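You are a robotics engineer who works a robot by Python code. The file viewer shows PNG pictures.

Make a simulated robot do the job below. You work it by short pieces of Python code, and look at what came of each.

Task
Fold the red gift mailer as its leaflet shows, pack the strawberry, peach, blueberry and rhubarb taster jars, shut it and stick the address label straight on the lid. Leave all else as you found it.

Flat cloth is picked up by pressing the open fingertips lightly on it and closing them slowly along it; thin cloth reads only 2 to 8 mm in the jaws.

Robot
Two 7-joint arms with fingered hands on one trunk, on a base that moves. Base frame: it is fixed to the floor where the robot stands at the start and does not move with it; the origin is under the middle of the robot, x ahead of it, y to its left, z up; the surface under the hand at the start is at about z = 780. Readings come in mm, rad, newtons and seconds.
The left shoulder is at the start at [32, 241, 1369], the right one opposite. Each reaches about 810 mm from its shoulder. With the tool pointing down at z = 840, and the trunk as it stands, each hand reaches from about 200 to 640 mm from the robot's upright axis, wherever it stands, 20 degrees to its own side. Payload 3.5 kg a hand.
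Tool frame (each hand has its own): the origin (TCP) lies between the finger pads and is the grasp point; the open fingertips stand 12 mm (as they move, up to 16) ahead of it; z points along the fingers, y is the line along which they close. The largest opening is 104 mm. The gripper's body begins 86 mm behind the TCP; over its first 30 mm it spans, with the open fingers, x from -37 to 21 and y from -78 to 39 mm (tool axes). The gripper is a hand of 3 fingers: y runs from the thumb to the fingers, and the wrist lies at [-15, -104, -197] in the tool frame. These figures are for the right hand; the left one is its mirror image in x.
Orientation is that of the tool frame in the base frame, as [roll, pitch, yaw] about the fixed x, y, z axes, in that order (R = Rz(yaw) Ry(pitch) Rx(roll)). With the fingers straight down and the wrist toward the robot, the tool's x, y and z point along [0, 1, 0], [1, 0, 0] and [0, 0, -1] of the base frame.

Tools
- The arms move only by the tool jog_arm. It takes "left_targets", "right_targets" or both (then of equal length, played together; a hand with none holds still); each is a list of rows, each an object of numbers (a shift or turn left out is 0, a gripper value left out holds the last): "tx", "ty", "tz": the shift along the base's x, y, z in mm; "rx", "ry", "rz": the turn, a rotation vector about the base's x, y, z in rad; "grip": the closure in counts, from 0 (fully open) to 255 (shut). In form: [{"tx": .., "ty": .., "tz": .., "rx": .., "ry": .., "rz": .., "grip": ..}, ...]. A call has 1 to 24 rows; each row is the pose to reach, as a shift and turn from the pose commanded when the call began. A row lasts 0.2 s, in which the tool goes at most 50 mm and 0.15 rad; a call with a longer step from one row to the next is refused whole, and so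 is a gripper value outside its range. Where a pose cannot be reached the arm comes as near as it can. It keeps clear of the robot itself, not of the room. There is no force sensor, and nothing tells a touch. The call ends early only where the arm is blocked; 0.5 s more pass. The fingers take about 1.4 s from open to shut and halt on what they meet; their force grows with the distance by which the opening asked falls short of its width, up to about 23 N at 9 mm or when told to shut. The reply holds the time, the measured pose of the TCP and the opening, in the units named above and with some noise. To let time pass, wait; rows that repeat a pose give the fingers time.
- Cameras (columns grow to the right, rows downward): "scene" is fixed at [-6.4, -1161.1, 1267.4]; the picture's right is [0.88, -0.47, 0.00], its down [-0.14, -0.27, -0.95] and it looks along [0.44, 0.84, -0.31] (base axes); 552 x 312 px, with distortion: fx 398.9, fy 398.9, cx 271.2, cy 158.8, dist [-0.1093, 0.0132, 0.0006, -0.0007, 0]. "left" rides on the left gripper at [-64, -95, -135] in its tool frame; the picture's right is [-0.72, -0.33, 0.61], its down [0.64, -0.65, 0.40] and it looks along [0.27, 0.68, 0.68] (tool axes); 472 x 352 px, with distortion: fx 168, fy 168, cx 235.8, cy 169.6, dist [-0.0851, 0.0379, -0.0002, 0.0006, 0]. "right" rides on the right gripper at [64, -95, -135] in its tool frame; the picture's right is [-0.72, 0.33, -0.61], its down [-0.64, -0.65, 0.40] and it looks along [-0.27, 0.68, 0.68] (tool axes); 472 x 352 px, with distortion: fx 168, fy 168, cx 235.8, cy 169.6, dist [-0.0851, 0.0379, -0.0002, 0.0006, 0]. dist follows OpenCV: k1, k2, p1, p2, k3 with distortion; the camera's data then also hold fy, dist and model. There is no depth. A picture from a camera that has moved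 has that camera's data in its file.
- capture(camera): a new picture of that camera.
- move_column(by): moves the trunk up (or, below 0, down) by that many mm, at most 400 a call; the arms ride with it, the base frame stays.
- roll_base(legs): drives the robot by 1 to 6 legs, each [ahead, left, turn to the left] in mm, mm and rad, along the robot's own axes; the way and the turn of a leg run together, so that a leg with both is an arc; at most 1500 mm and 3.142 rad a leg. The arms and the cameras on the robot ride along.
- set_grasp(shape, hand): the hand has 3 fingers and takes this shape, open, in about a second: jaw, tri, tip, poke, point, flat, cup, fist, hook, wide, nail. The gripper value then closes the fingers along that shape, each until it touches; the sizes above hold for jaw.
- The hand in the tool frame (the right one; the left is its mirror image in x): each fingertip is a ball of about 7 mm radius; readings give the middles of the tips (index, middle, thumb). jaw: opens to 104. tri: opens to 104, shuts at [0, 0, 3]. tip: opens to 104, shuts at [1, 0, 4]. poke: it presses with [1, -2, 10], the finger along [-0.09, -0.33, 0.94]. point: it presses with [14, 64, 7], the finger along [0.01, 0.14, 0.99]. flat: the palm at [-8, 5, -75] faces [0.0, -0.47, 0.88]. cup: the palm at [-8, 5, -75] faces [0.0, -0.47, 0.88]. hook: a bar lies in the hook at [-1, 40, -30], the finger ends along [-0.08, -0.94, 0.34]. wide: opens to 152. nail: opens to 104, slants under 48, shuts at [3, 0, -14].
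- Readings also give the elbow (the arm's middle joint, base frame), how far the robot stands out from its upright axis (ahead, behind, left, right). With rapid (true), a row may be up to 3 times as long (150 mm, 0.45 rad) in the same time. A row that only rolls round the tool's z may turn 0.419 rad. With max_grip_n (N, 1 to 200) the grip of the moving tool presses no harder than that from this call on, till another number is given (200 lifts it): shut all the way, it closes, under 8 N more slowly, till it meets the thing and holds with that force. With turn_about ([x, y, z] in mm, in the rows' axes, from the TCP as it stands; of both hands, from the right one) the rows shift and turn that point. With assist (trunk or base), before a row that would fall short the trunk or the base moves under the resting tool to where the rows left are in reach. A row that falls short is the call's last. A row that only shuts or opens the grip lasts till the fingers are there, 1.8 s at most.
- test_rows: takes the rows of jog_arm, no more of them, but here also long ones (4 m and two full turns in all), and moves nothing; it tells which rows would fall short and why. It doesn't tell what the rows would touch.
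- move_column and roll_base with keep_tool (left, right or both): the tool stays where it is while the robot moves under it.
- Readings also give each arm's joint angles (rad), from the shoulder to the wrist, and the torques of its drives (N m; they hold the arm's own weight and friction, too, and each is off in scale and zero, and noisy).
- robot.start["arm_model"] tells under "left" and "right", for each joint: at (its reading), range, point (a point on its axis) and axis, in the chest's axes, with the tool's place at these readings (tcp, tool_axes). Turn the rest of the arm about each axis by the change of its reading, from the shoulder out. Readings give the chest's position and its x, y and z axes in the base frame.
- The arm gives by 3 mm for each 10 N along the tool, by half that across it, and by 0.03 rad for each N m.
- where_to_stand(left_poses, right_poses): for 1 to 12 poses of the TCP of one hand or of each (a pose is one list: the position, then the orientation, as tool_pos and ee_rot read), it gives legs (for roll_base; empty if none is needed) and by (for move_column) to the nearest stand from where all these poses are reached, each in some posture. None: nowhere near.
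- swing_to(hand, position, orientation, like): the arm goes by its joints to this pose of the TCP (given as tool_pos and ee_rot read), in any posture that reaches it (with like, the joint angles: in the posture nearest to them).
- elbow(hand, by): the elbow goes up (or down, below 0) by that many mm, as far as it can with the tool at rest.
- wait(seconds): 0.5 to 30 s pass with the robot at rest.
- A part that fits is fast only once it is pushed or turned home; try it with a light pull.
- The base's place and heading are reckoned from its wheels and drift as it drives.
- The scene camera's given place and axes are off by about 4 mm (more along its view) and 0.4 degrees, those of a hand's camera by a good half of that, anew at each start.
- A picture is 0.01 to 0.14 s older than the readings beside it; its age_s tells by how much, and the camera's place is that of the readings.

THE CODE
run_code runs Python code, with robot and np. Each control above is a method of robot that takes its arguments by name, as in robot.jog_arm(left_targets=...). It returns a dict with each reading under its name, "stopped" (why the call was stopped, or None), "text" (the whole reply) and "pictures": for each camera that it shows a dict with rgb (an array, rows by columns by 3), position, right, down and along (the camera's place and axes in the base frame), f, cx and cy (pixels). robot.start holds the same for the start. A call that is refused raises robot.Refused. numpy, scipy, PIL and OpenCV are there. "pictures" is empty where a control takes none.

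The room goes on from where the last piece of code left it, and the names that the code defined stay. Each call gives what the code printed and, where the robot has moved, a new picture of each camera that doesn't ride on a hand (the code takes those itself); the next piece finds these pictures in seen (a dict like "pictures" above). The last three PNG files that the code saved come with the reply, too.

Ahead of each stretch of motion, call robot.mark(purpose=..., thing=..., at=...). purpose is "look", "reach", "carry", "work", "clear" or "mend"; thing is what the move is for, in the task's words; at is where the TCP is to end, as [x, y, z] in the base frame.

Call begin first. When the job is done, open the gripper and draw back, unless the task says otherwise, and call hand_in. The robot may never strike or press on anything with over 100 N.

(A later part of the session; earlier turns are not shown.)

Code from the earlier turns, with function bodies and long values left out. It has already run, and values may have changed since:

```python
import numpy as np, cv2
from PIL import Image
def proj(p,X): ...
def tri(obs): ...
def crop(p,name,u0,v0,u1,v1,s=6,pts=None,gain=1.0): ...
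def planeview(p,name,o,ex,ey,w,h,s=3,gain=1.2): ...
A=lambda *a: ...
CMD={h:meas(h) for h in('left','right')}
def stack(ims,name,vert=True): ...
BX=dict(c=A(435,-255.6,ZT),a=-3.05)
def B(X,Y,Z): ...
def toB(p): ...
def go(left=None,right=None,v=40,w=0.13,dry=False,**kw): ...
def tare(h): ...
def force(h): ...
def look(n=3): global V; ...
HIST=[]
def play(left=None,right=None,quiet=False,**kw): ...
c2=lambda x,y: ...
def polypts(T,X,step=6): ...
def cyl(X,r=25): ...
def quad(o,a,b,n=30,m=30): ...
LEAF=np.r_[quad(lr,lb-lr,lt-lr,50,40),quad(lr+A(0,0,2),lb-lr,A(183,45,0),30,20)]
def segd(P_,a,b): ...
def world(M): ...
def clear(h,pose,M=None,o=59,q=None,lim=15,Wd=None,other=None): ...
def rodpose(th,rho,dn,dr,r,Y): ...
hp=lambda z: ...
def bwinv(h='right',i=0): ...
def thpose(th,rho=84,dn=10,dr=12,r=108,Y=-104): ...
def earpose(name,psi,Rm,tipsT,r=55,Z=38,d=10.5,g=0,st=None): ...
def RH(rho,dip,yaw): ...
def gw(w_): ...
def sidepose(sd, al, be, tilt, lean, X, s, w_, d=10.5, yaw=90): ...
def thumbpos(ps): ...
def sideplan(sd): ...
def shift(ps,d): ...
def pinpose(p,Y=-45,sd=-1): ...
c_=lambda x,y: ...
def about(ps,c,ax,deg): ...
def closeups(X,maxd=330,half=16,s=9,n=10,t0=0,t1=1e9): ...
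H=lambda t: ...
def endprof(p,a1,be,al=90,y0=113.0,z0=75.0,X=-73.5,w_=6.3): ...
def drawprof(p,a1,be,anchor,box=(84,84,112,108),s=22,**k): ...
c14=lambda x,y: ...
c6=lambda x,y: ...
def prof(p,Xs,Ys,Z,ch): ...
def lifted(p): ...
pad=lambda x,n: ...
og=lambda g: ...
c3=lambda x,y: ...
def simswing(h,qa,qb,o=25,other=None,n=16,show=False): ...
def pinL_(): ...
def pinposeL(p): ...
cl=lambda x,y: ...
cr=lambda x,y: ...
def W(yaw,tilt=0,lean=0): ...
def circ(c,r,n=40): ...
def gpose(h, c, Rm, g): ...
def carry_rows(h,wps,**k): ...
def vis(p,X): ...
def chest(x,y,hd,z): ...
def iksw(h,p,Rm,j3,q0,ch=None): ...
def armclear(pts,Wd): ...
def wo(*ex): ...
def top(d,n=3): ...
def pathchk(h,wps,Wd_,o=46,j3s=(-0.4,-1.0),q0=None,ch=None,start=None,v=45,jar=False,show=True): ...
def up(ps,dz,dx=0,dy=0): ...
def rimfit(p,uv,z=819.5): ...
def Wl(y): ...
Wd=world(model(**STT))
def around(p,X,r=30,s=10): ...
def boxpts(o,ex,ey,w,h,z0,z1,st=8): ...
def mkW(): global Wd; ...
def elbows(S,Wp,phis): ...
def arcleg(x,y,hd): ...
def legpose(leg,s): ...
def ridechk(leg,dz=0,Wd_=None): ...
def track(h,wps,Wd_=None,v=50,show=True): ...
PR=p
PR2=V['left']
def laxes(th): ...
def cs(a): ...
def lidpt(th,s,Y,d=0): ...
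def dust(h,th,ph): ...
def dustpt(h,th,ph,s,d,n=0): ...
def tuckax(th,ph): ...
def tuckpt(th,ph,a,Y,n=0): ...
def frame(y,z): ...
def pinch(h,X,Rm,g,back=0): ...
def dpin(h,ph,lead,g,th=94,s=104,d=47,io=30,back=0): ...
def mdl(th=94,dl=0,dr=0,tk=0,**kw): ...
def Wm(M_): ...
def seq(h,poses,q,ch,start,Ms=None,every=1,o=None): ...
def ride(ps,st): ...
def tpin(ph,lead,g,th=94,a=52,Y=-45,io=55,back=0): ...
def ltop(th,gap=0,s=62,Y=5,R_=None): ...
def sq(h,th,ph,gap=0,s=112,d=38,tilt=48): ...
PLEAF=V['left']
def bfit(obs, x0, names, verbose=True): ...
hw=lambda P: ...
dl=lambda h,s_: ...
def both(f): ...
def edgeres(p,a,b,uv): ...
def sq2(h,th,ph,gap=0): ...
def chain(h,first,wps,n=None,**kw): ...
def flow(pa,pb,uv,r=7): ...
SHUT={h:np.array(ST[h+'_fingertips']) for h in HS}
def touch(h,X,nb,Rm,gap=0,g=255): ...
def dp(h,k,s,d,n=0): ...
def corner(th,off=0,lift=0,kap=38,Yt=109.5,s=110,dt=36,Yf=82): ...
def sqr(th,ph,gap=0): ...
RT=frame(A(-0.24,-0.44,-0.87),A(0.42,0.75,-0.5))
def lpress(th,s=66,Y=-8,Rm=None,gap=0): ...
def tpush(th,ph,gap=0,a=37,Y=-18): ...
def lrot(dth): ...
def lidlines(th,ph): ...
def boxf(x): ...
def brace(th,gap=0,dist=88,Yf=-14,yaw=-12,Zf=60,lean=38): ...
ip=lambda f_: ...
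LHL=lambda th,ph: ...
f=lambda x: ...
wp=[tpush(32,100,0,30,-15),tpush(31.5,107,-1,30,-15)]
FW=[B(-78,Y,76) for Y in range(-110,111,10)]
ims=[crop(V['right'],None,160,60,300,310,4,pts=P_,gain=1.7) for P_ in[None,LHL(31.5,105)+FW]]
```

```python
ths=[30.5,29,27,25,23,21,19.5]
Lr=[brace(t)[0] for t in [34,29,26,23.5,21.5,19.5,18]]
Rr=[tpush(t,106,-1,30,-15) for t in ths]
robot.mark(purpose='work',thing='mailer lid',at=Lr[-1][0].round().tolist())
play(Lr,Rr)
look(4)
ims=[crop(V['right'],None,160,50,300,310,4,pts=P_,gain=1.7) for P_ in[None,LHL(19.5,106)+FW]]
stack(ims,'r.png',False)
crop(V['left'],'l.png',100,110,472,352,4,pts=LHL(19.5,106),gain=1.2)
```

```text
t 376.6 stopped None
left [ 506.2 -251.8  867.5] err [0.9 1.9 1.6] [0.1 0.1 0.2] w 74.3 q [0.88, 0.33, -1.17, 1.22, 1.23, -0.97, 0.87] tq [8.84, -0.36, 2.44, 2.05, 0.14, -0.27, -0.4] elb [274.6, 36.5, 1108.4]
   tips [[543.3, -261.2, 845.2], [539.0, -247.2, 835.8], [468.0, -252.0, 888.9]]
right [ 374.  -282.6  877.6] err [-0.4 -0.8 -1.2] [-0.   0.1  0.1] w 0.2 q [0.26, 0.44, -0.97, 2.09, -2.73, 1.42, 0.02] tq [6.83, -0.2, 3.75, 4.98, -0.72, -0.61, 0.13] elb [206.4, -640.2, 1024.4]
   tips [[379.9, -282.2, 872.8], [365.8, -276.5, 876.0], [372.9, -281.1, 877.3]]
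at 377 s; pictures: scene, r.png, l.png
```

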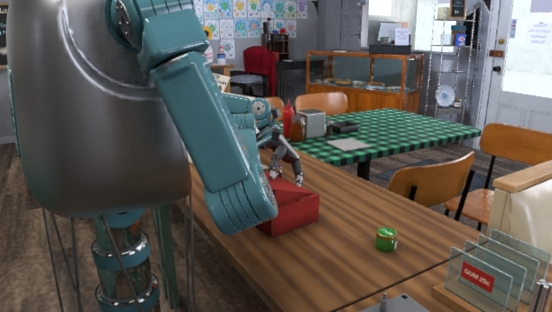

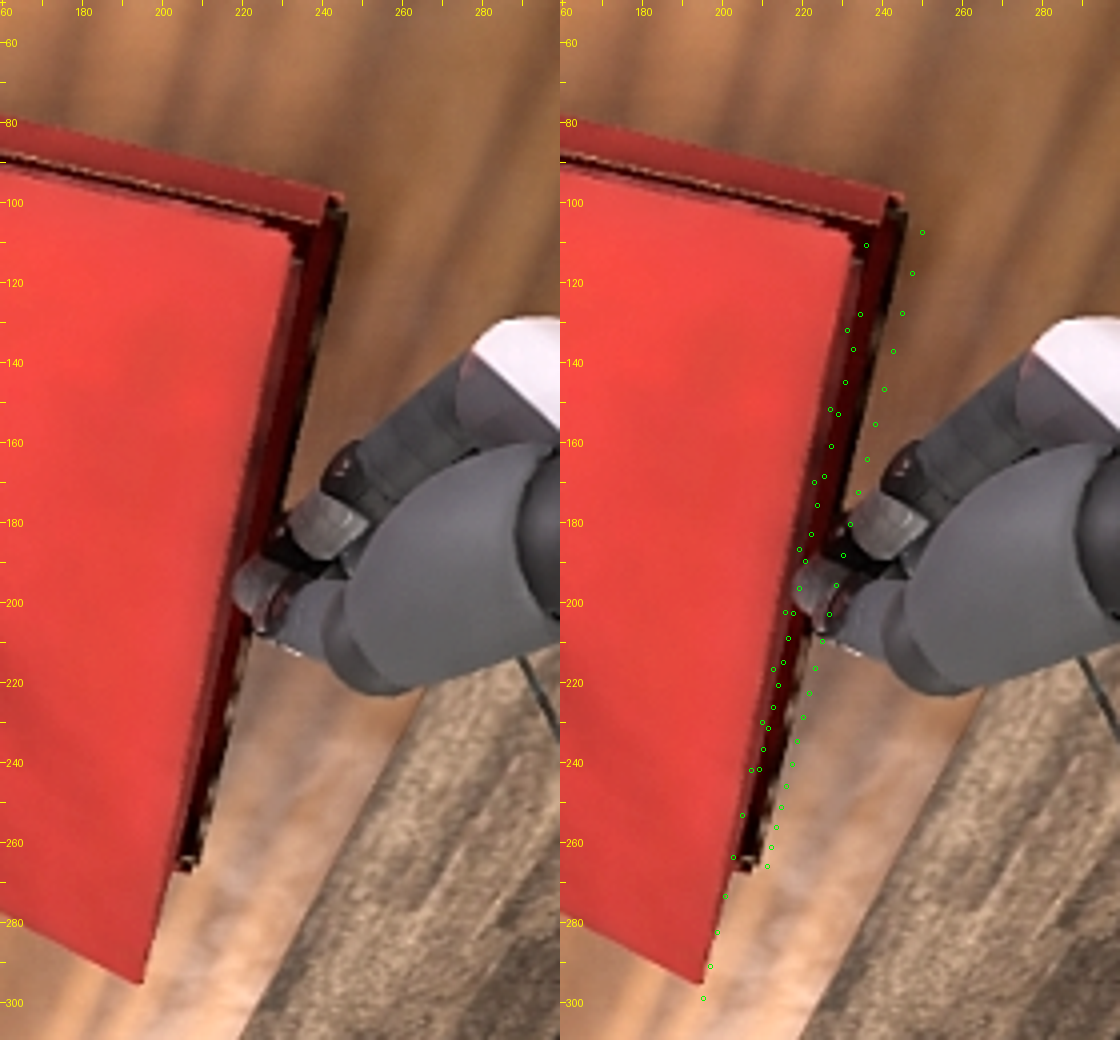

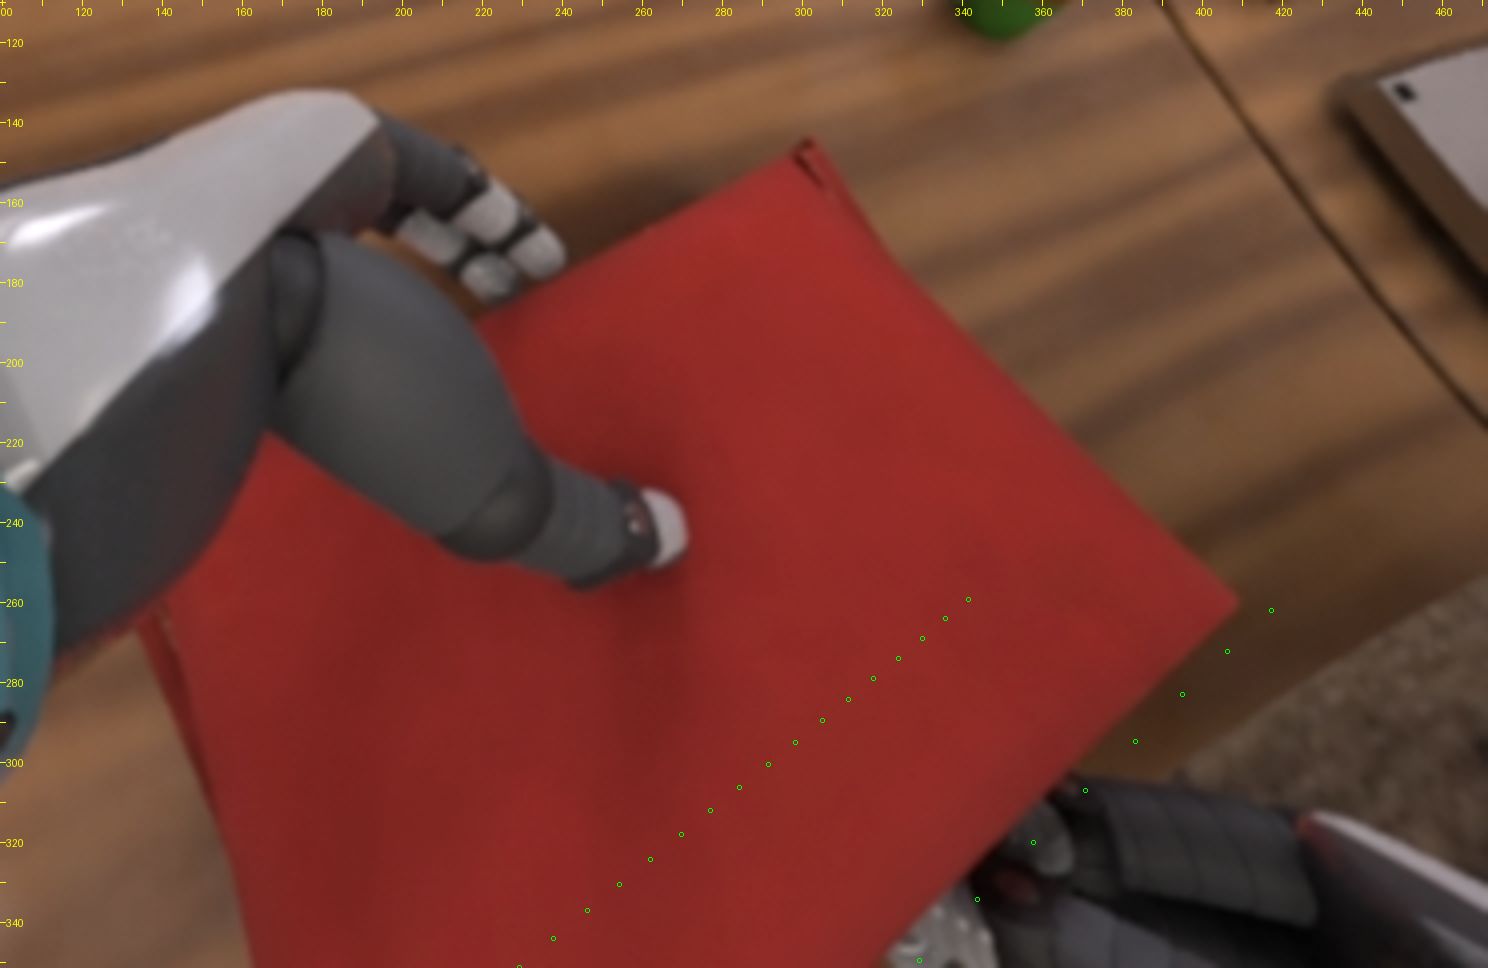

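```python
print(BX, RT.round(2))
def rpress(X,Y,Z,gap=0): return touch('right',A(X,Y,Z),A(0,0,-1),RT,gap)
M0=mdl(0,90,90,90); W0=Wm(M0)
ps=rpress(-55,-12,74.5); print(toB(ps[0]).round(1),clear('right',ps,None,o=0,Wd=W0,lim=25))
print([toB(ps[0]+RT@t).round(1) for t in SHUT['right']])
track('right',[shift(CMD['right'],(-18,0,8)),rpress(-75,-12,74.5,45),rpress(-55,-12,74.5,20),ps],W0)
```

```text
{'c': array([ 451.4, -256.1,  780.5]), 'a': 8.4} [[ 0.9 -0.2  0.3]
 [-0.4 -0.5  0.8]
 [ 0.  -0.9 -0.5]]
[-56.4 -14.5  86.6] {'mid/F': -3, 'mid/lid': -2, 'mid/tuck': -2, 'midtip/F': -1, 'midtip/lid': -1, 'midtip/tuck': -1, 'midprox/F': 0, 'thumbtip/lid': 2, 'idxtip/lid': 2, 'idx/lid': 5, 'midprox/lid': 8, 'midprox/tuck': 8, 'thumbtip/tuck': 9, 'idx/tuck': 10, 'idxprox/lid': 10, 'idxprox/tuck': 10, 'idxtip/tuck': 11, 'idxprox/F': 12, 'idx/F': 13, 'thumbtip/F': 16, 'idxtip/F': 18, 'thumb/lid': 20, 'palm/F': 20, 'thumb/tuck': 21, 'thumb/F': 24}
[array([-48.6, -15.7,  83. ]), array([-64.1,  -6.4,  84.2]), array([-56.1, -12.7,  87.8])]
[ 366. -283.  898.] 0 [0.27, 0.44, -0.96, 2.17, -2.72, 1.49, 0.05] [ 205. -639. 1025.] {'fore/F': 199, 'fore/SR': 199}
[ 389. -280.  899.] 0 [0.32, 0.42, -0.94, 2.11, -2.68, 1.48, 0.02] [ 218. -633. 1028.] {'fore/F': 192, 'fore/SR': 192}
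[ 398. -279.  867.] 0 [0.31, 0.42, -0.95, 2.0, -2.69, 1.38, -0.02] [ 214. -631. 1026.] {'fore/F': 160, 'fore/SR': 160}
at 377 s; pictures: none, as the robot has not moved
```

```python
r0=CMD['right']; r0=(r0[0],r0[1],255)
Rr=[shift(r0,d) for d in [(-6,0,1),(-14,0,4),(-24,0,10),(-34,0,18),(-42,0,26),(-46,0,30)]]
Lr=[shift(brace(t)[0],(2,0,0)) for t in [18,16.5,14,11,8,5,2.5,0.5,-1]]
robot.mark(purpose='work',thing='mailer lid',at=Lr[-1][0].round().tolist())
tare('left')
play(Lr,Rr); print(force('left').round(1))
look(4)
crop(V['right'],'r.png',60,40,300,330,4,pts=LHL(0,90)[18:]+FW,gain=1.4)
crop(V['left'],'l.png',100,110,472,352,4,pts=LHL(0,90)[18:]+FW,gain=1.2)
crop(V['scene'],'s.png',230,140,330,245,8,gain=1.4)
```

```text
t 378.9 stopped None
left [ 503.  -251.2  856.6] err [2.8 2.  1.8] [-0.1  0.3  0.2] w 62.5 q [0.75, 0.44, -1.18, 1.44, 0.94, -0.72, 0.95] tq [7.37, 0.74, 2.76, 1.96, 0.02, -0.08, -0.36] elb [234.6, 61.3, 1084.2]
   tips [[542.0, -260.2, 846.2], [537.9, -246.1, 837.4], [464.7, -253.0, 865.5]]
right [ 331.1 -287.3  907.8] err [ 2.2  1.2 -1. ] [ 0.1 -0.   0. ] w 0.2 q [0.2, 0.47, -1.0, 2.29, -2.8, 1.54, 0.11] tq [4.39, 0.09, 2.18, 4.91, -0.04, -0.36, 0.02] elb [185.7, -653.1, 1024.9]
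   tips [[337.2, -287.3, 904.1], [322.9, -281.2, 906.2], [330.0, -285.8, 907.5]]
[ 2.  -1.9 -0.3]
at 379 s; pictures: scene, r.png, l.png, s.png
```

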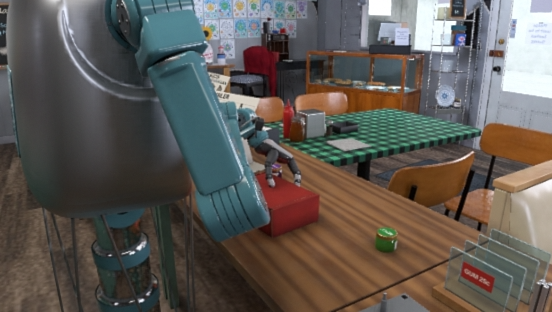

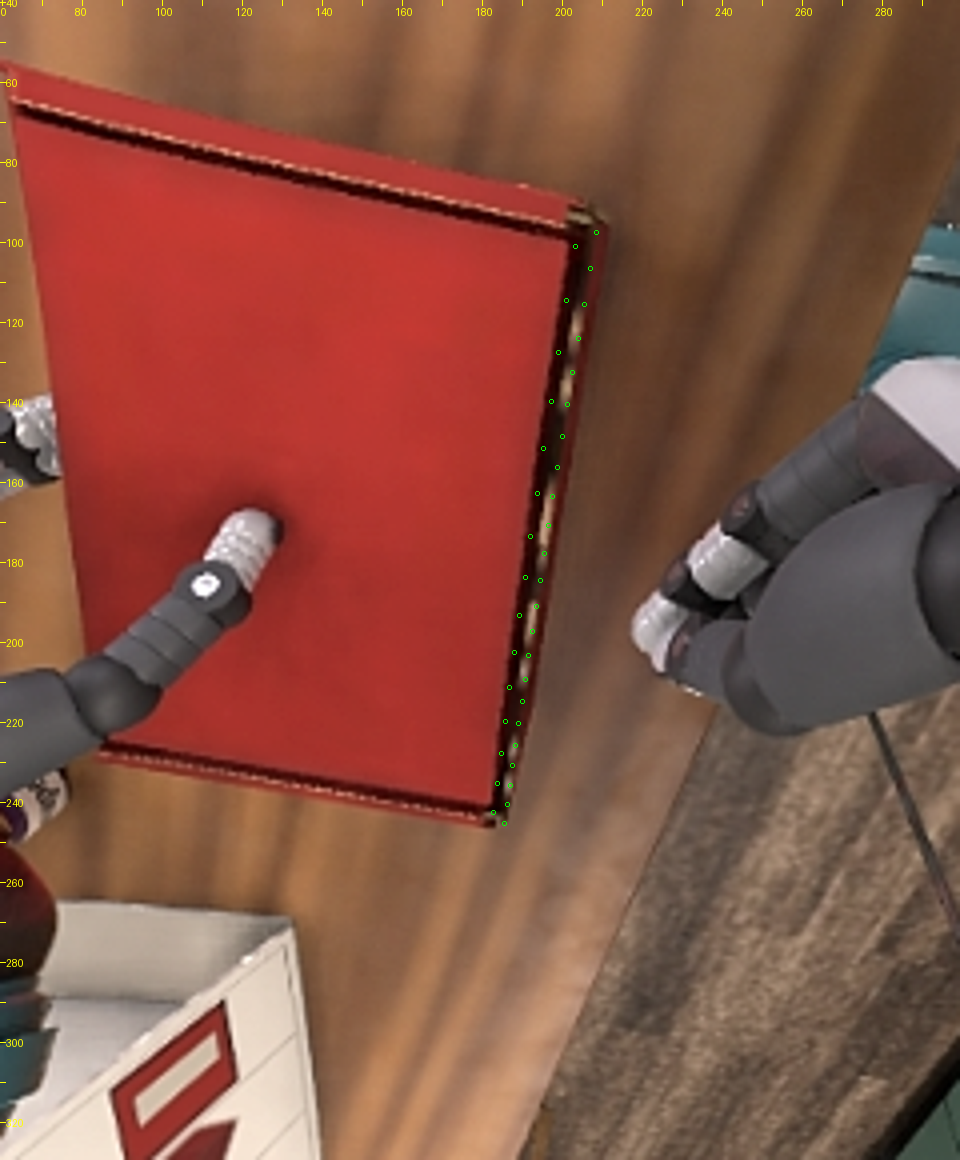

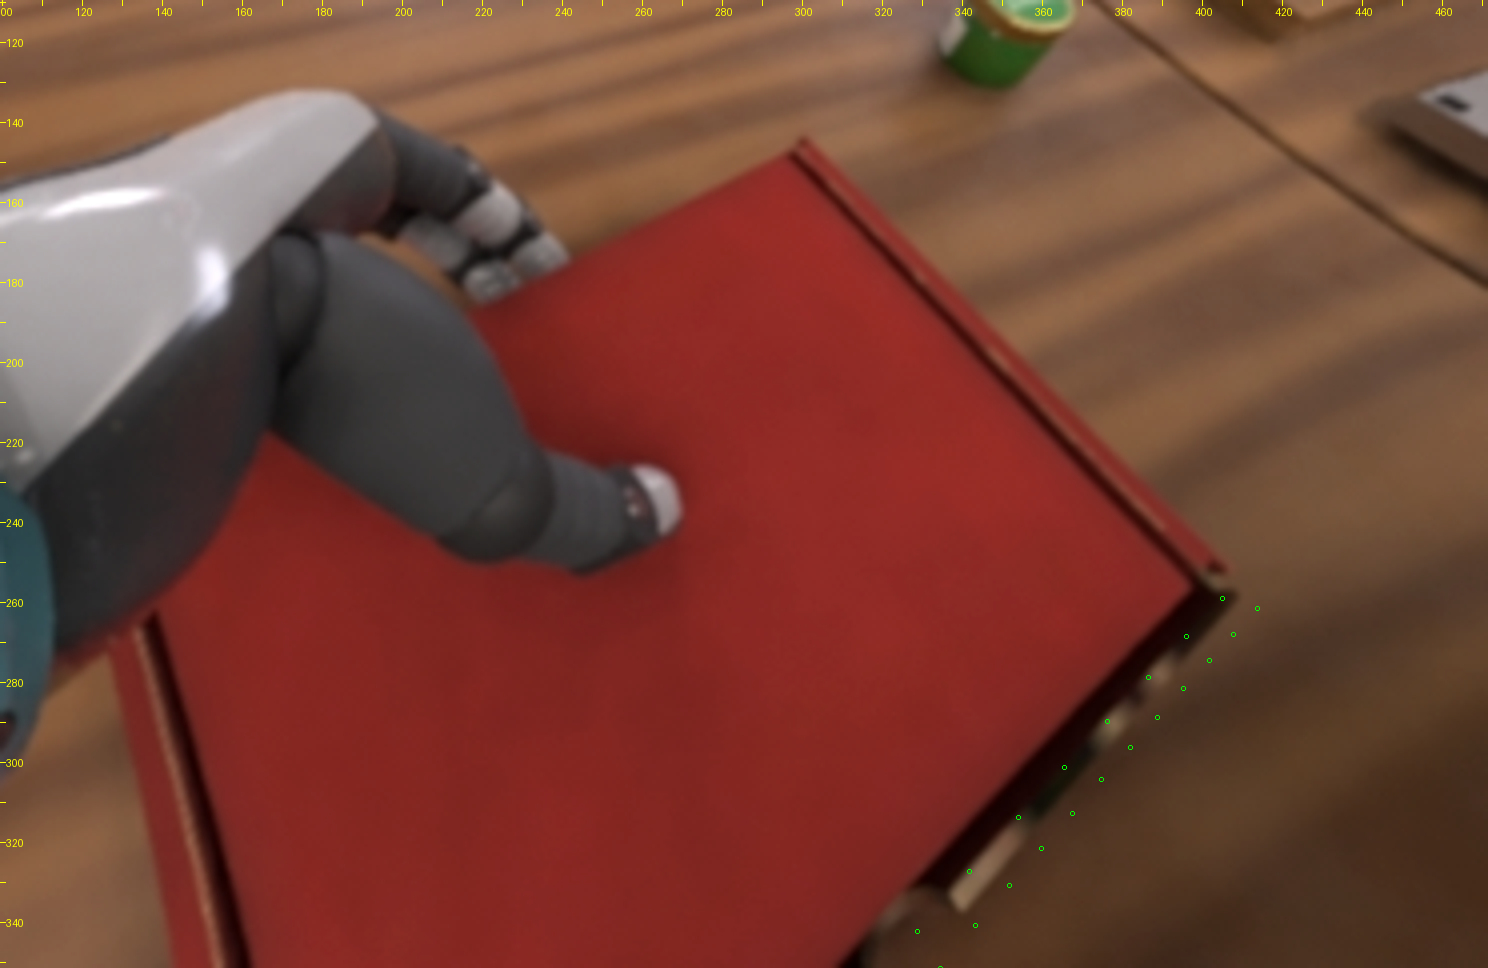

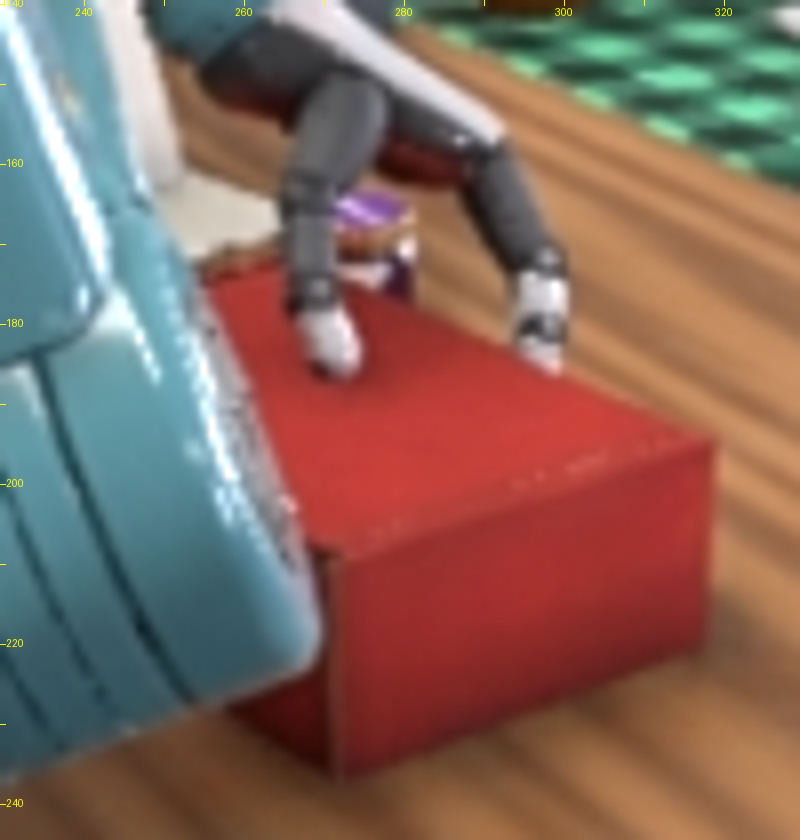

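```python
a=crop(V['right'],None,180,80,220,115,14,gain=1.6); b=crop(V['left'],None,380,238,420,273,14,gain=1.7)
c=crop(V['right'],None,50,48,90,83,14,gain=1.6); d=crop(V['left'],None,280,135,320,170,14,gain=1.7)
e=crop(V['right'],None,160,222,200,257,14,gain=1.6); f=crop(V['scene'],None,255,190,295,225,14,gain=1.7)
stack([a,b,e],'a.png',False); stack([c,d,f],'b.png',False); stack([Image.open('a.png'),Image.open('b.png')],'c.png')
import os; os.remove('a.png'); os.remove('b.png')
```

```text
at 379 s; pictures: c.png
```

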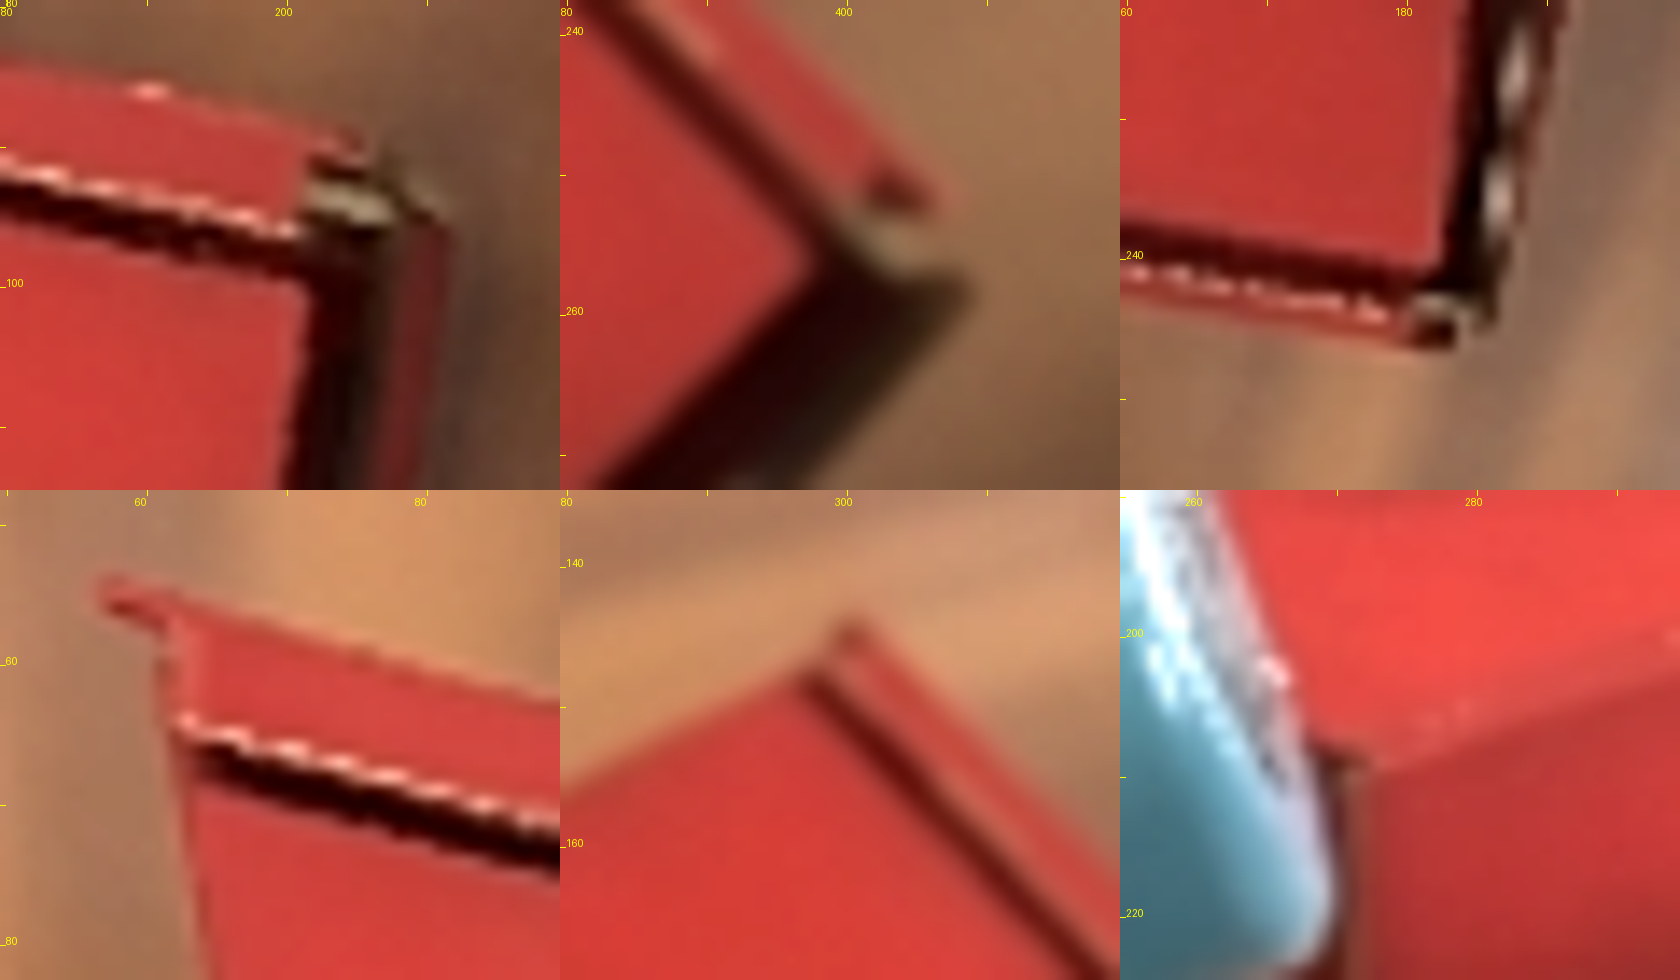

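```python
for n,r_,l_ in [('lid front right',(201.7,100.2),(398.0,256.3)),('wall inner front',(201.2,96.3),(399.8,252.8)),('lid back right',(63.4,68.6),(296.3,148.3)),('wall inner back',(62.2,64.3),(298.5,146.6)),('wall outer back',(57,54),(300.5,143.2)),('wall outer front',(206,89),(407,252))]:
    X,e=tri([(V['right'],r_),(V['left'],l_)]); print(n,toB(X).round(1),e)
```

```text
lid front right [ -70.3 -105.5   71.5] [array([0.1, 0.1]), array([-0. , -0.1])]
wall inner front [ -69.2 -109.5   72.2] [array([0.1, 0.1]), array([-0. , -0.1])]
lid back right [  80.4 -104.9   72.5] [array([-0., -0.]), array([-0., -0.])]
wall inner back [  80.6 -108.8   73.1] [array([-0.4, -0.2]), array([-0. ,  0.2])]
wall outer back [  84.6 -117.    71.6] [array([-0.2, -0.1]), array([-0. ,  0.1])]
wall outer front [ -73.  -118.2   70.4] [array([0.2, 0.2]), array([-0.1, -0.3])]
at 379 s; pictures: none, as the robot has not moved
```

```python
for n in ['PR','PR2','PLEAF']:
    p=globals()[n]; print(n,p['position'].round(),p['along'].round(2))
LC=np.array([[796.3,370.1,853.5],[767.5,442.1,853.5],[660.5,396,853.5],[690.2,325.2,853.5]])
crop(PR,'a.png',0,0,472,352,3,pts=LC,gain=1.1); crop(PR2,'b.png',0,0,472,352,3,pts=LC,gain=1.1); crop(PLEAF,'c.png',0,0,472,352,4,gain=1.1)
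print([(i,round(t)) for i,(t,v) in enumerate(HIST)])
```

```text
PR [ 654.  201. 1086.] [ 0.7  0.  -0.8]
PR2 [667. 219. 945.] [ 0.7  0.1 -0.8]
PLEAF [ 282.   28. 1184.] [ 0.6 -0.6 -0.6]
[(0, 12), (1, 13), (2, 15), (3, 17), (4, 20), (5, 23), (6, 24), (7, 26), (8, 27), (9, 29), (10, 31), (11, 35), (12, 37), (13, 39), (14, 40), (15, 43), (16, 44), (17, 48), (18, 56), (19, 61), (20, 65), (21, 67), (22, 72), (23, 74), (24, 76), (25, 77), (26, 86), (27, 91), (28, 95), (29, 98), (30, 102), (31, 104), (32, 108), (33, 110), (34, 118), (35, 120), (36, 130), (37, 137), (38, 138), (39, 142), (40, 144), (41, 148), (42, 151), (43, 153), (44, 156), (45, 156), (46, 157), (47, 158), (48, 159), (49, 160), (50, 161), (51, 163), (52, 165), (53, 167), (54, 171), (55, 173), (56, 174), (57, 176), (58, 181), (59, 183), (60, 184), (61, 188), (62, 189), (63, 201), (64, 205), (65, 206), (66, 207), (67, 210), (68, 213), (69, 213), (70, 222), (71, 225), (72, 230), (73, 233), (74, 236), (75, 238), (76, 240), (77, 240), (78, 243), (79, 246), (80, 248), (81, 250), (82, 251), (83, 257), (84, 260), (85, 264), (86, 264), (87, 265), (88, 267), (89, 270), (90, 274), (91, 279), (92, 282), (93, 286), (94, 289), (95, 290), (96, 294), (97, 297), (98, 303), (99, 308), (100, 309), (101, 316), (102, 320), (103, 327), (104, 330), (105, 331), (106, 333), (107, 335), (108, 340), (109, 343), (110, 346), (111, 349), (112, 351), (113, 356), (114, 362), (115, 365), (116, 368), (117, 369), (118, 372), (119, 372), (120, 374), (121, 375), (122, 377), (123, 379)]
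at 379 s; pictures: a.png, b.png, c.png
```

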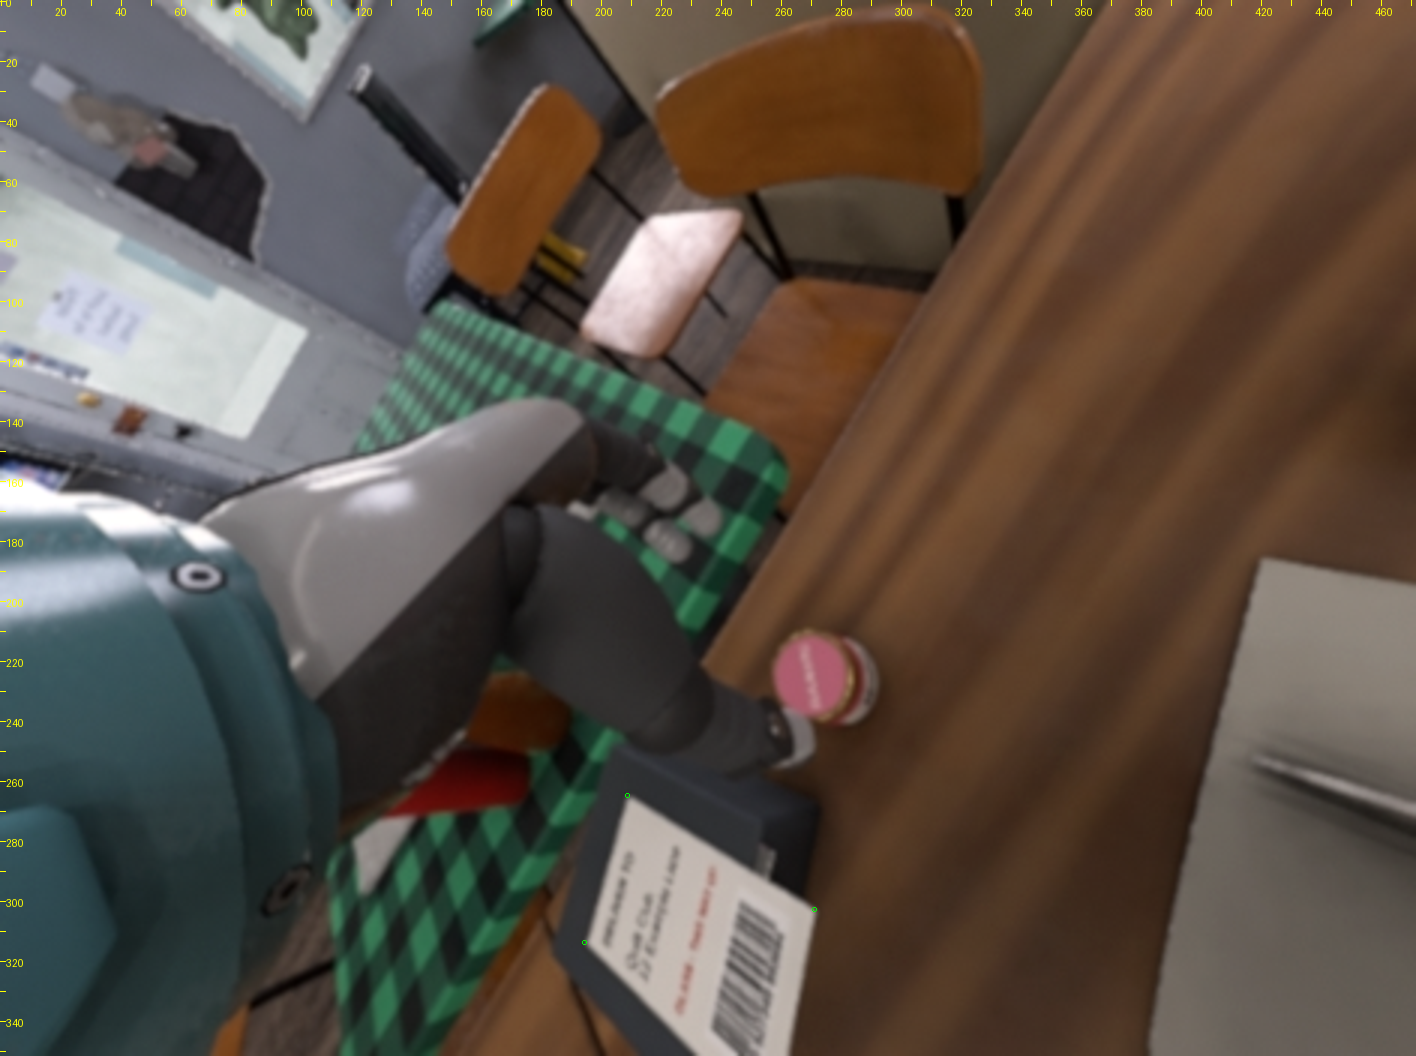

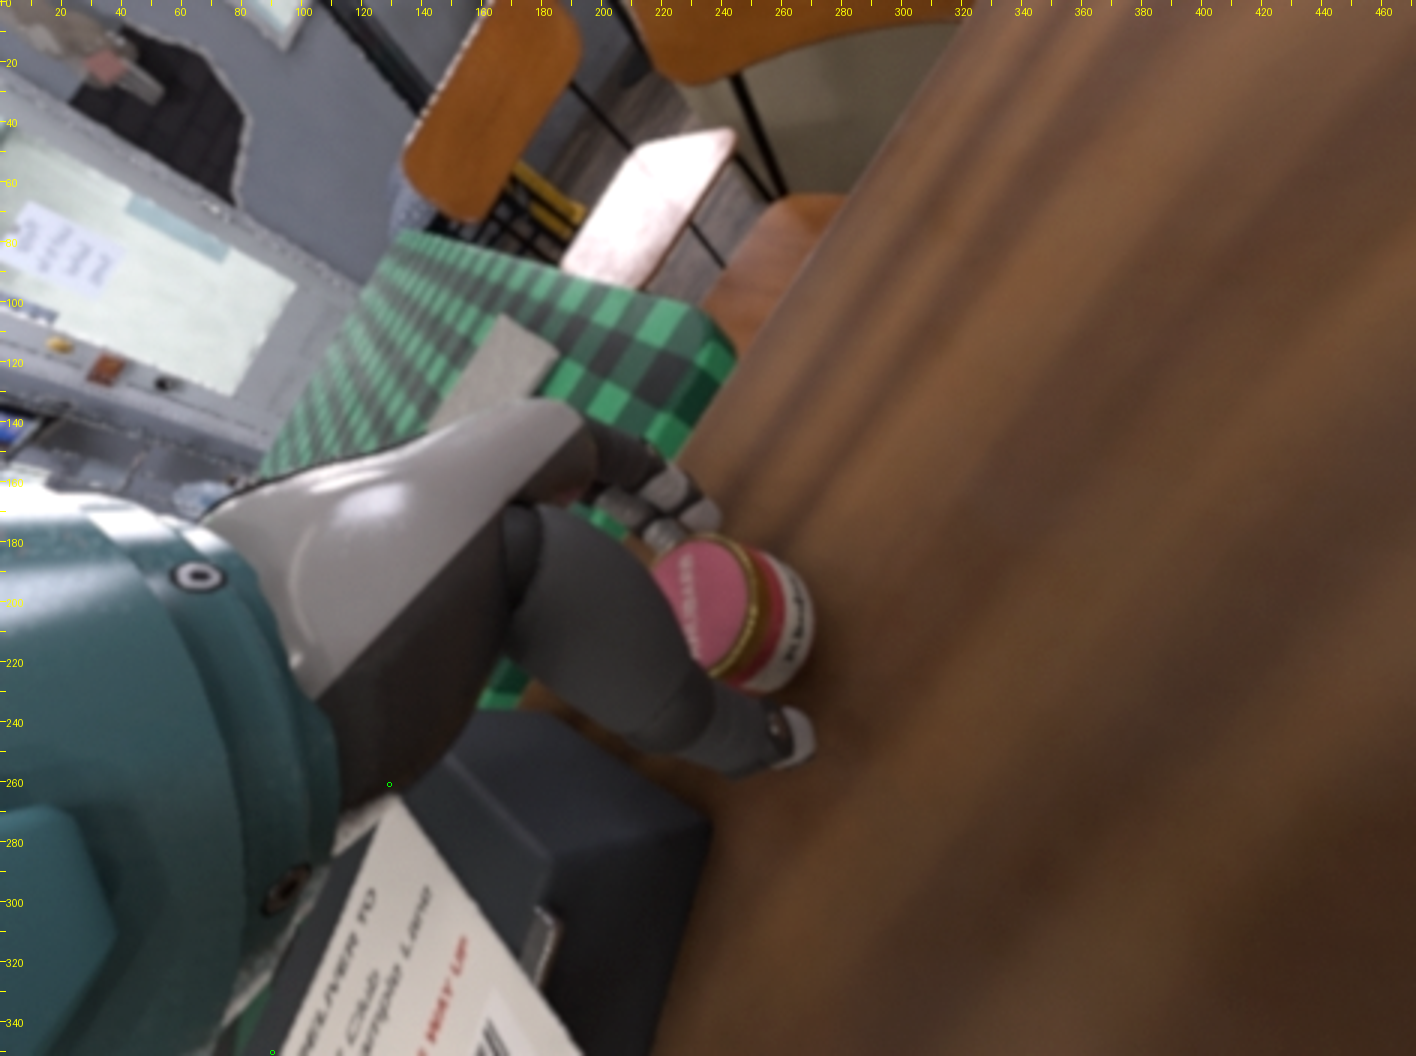

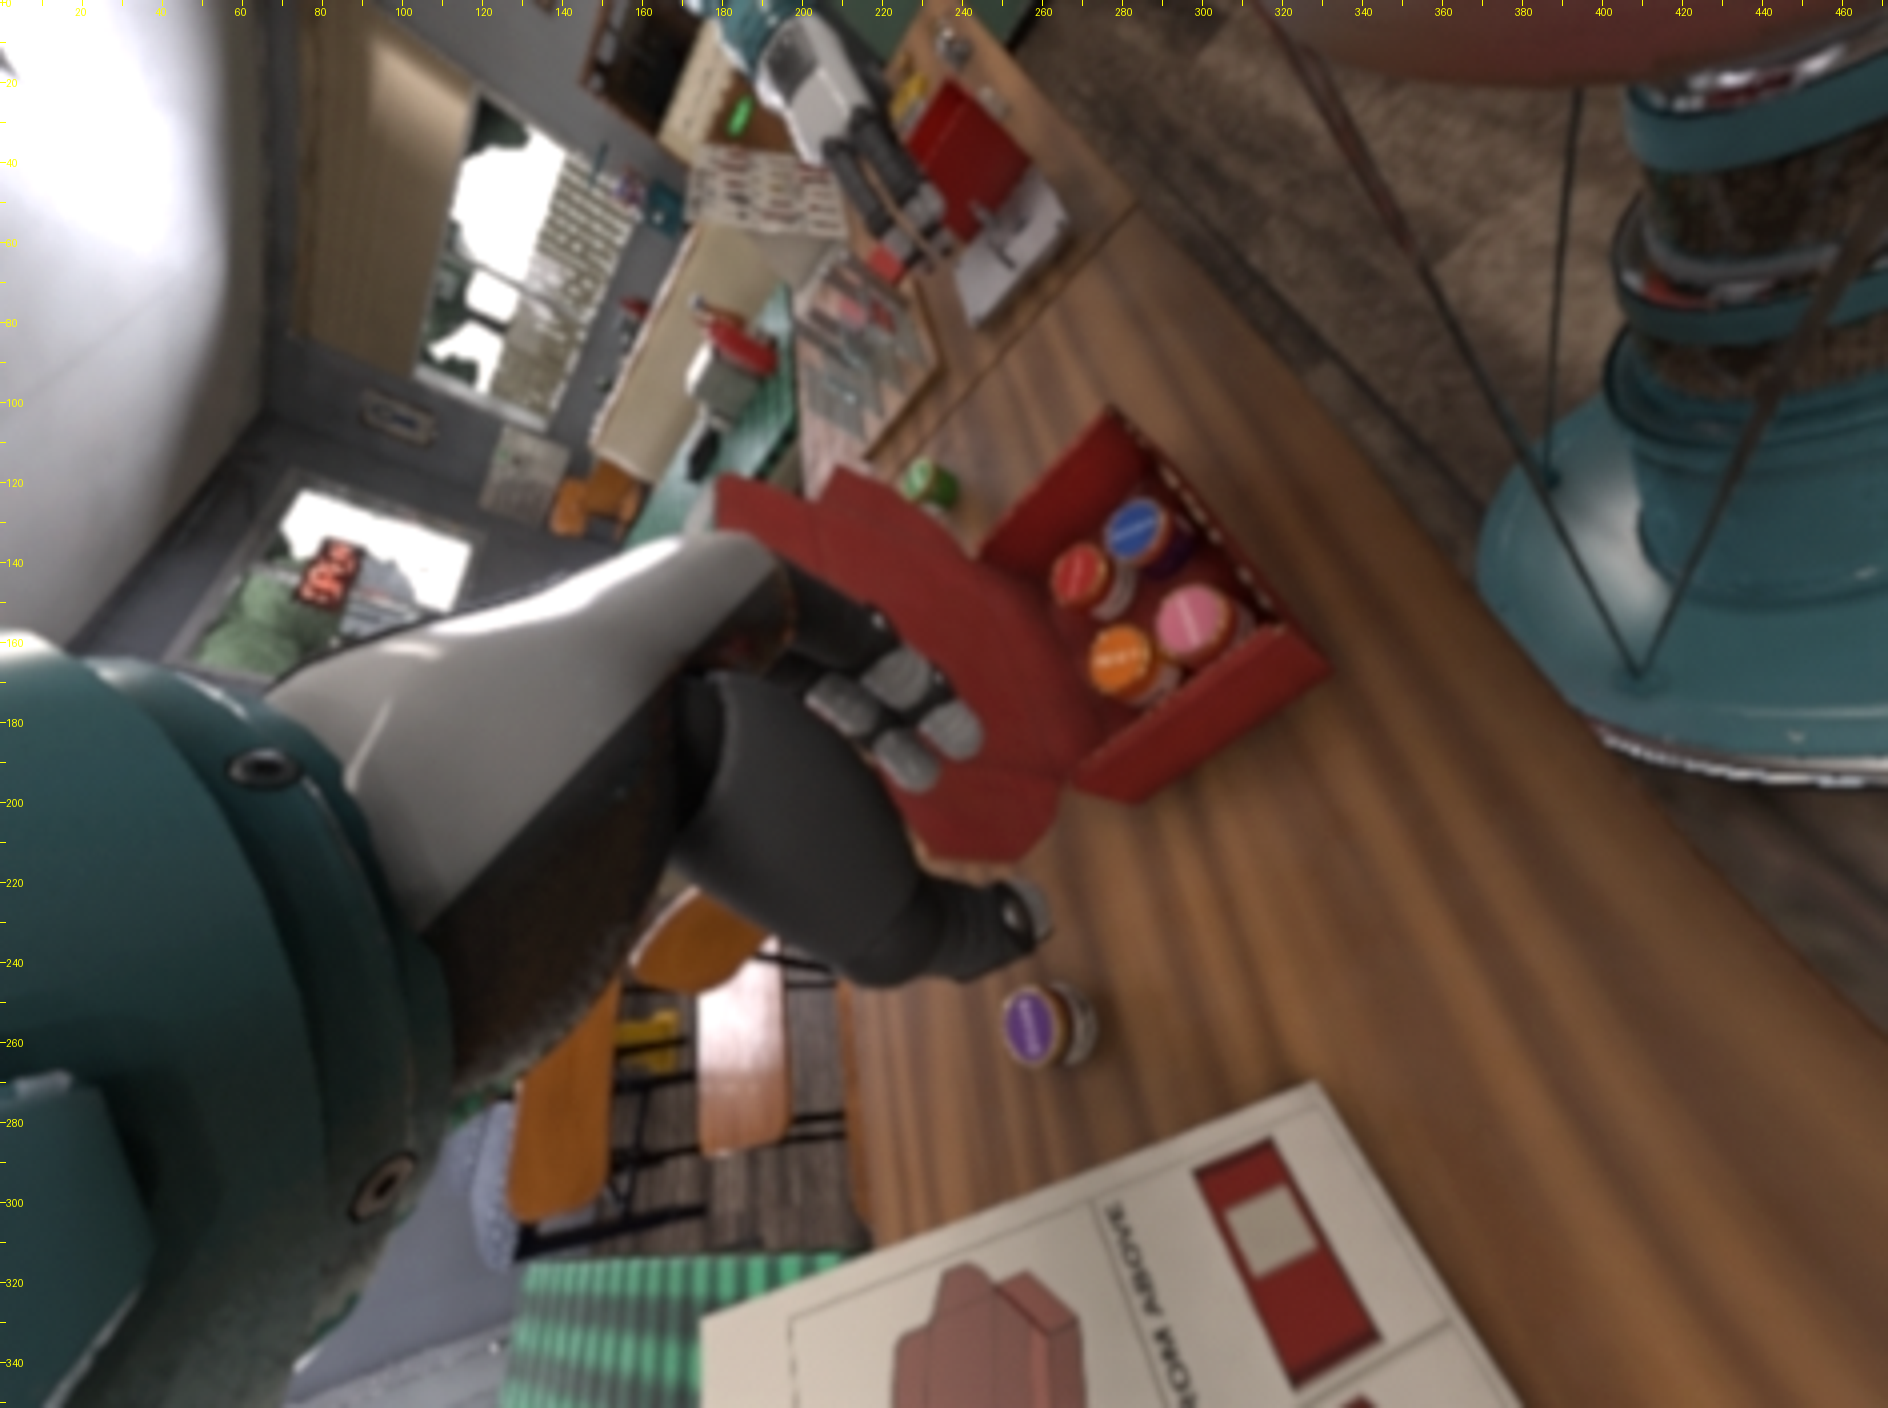

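```python
TL,TR,BR_,BL=A(499,496,1040),A(600,86,1040),A(453,48,782),A(352,458,782)
ex=(TR-TL)/np.linalg.norm(TR-TL); ey=(BR_-TR)/np.linalg.norm(BR_-TR); print(np.linalg.norm(TR-TL),np.linalg.norm(BR_-TR),ex@ey)
planeview(PLEAF,'a.png',TL+ex*290+ey*170,ex,ey,150,140,s=8,gain=1.3)
# the best whole view of the leaflet
best=[]
for i,(t,v) in enumerate(HIST):
    for c in('left','right'):
        p=v[c]; q=proj(p,np.array([TL,TR,BR_,BL]))
        if (q[:,0]>0).all() and (q[:,0]<472).all() and (q[:,1]>0).all() and (q[:,1]<352).all():
            best.append((round(cv2.contourArea(q.astype(np.float32))),i,c))
best.sort(reverse=True); print(best[:10])
print(LEAF if not isinstance(LEAF,dict) else LEAF.keys())
_,i,c=best[0]; planeview(HIST[i][1][c],'b.png',TL-ex*10-ey*10,ex,ey,445,320,s=4,gain=1.3)
```

```text
422.25703072891514 299.36098610206375 0.005798716605386205
[(12640, 59, 'right'), (12496, 60, 'right'), (12168, 63, 'right'), (12080, 58, 'right'), (12014, 62, 'right'), (12010, 61, 'right'), (8652, 27, 'right'), (7962, 6, 'right'), (7458, 3, 'right'), (6940, 4, 'right')]
[[453.   48.  780. ]
 [456.8  49.  786.7]
 [460.5  49.9 793.3]
 ...
 [515.7 498.3 782. ]
 [525.4 500.6 782. ]
 [535.  503.  782. ]]
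at 379 s; pictures: a.png, b.png
```

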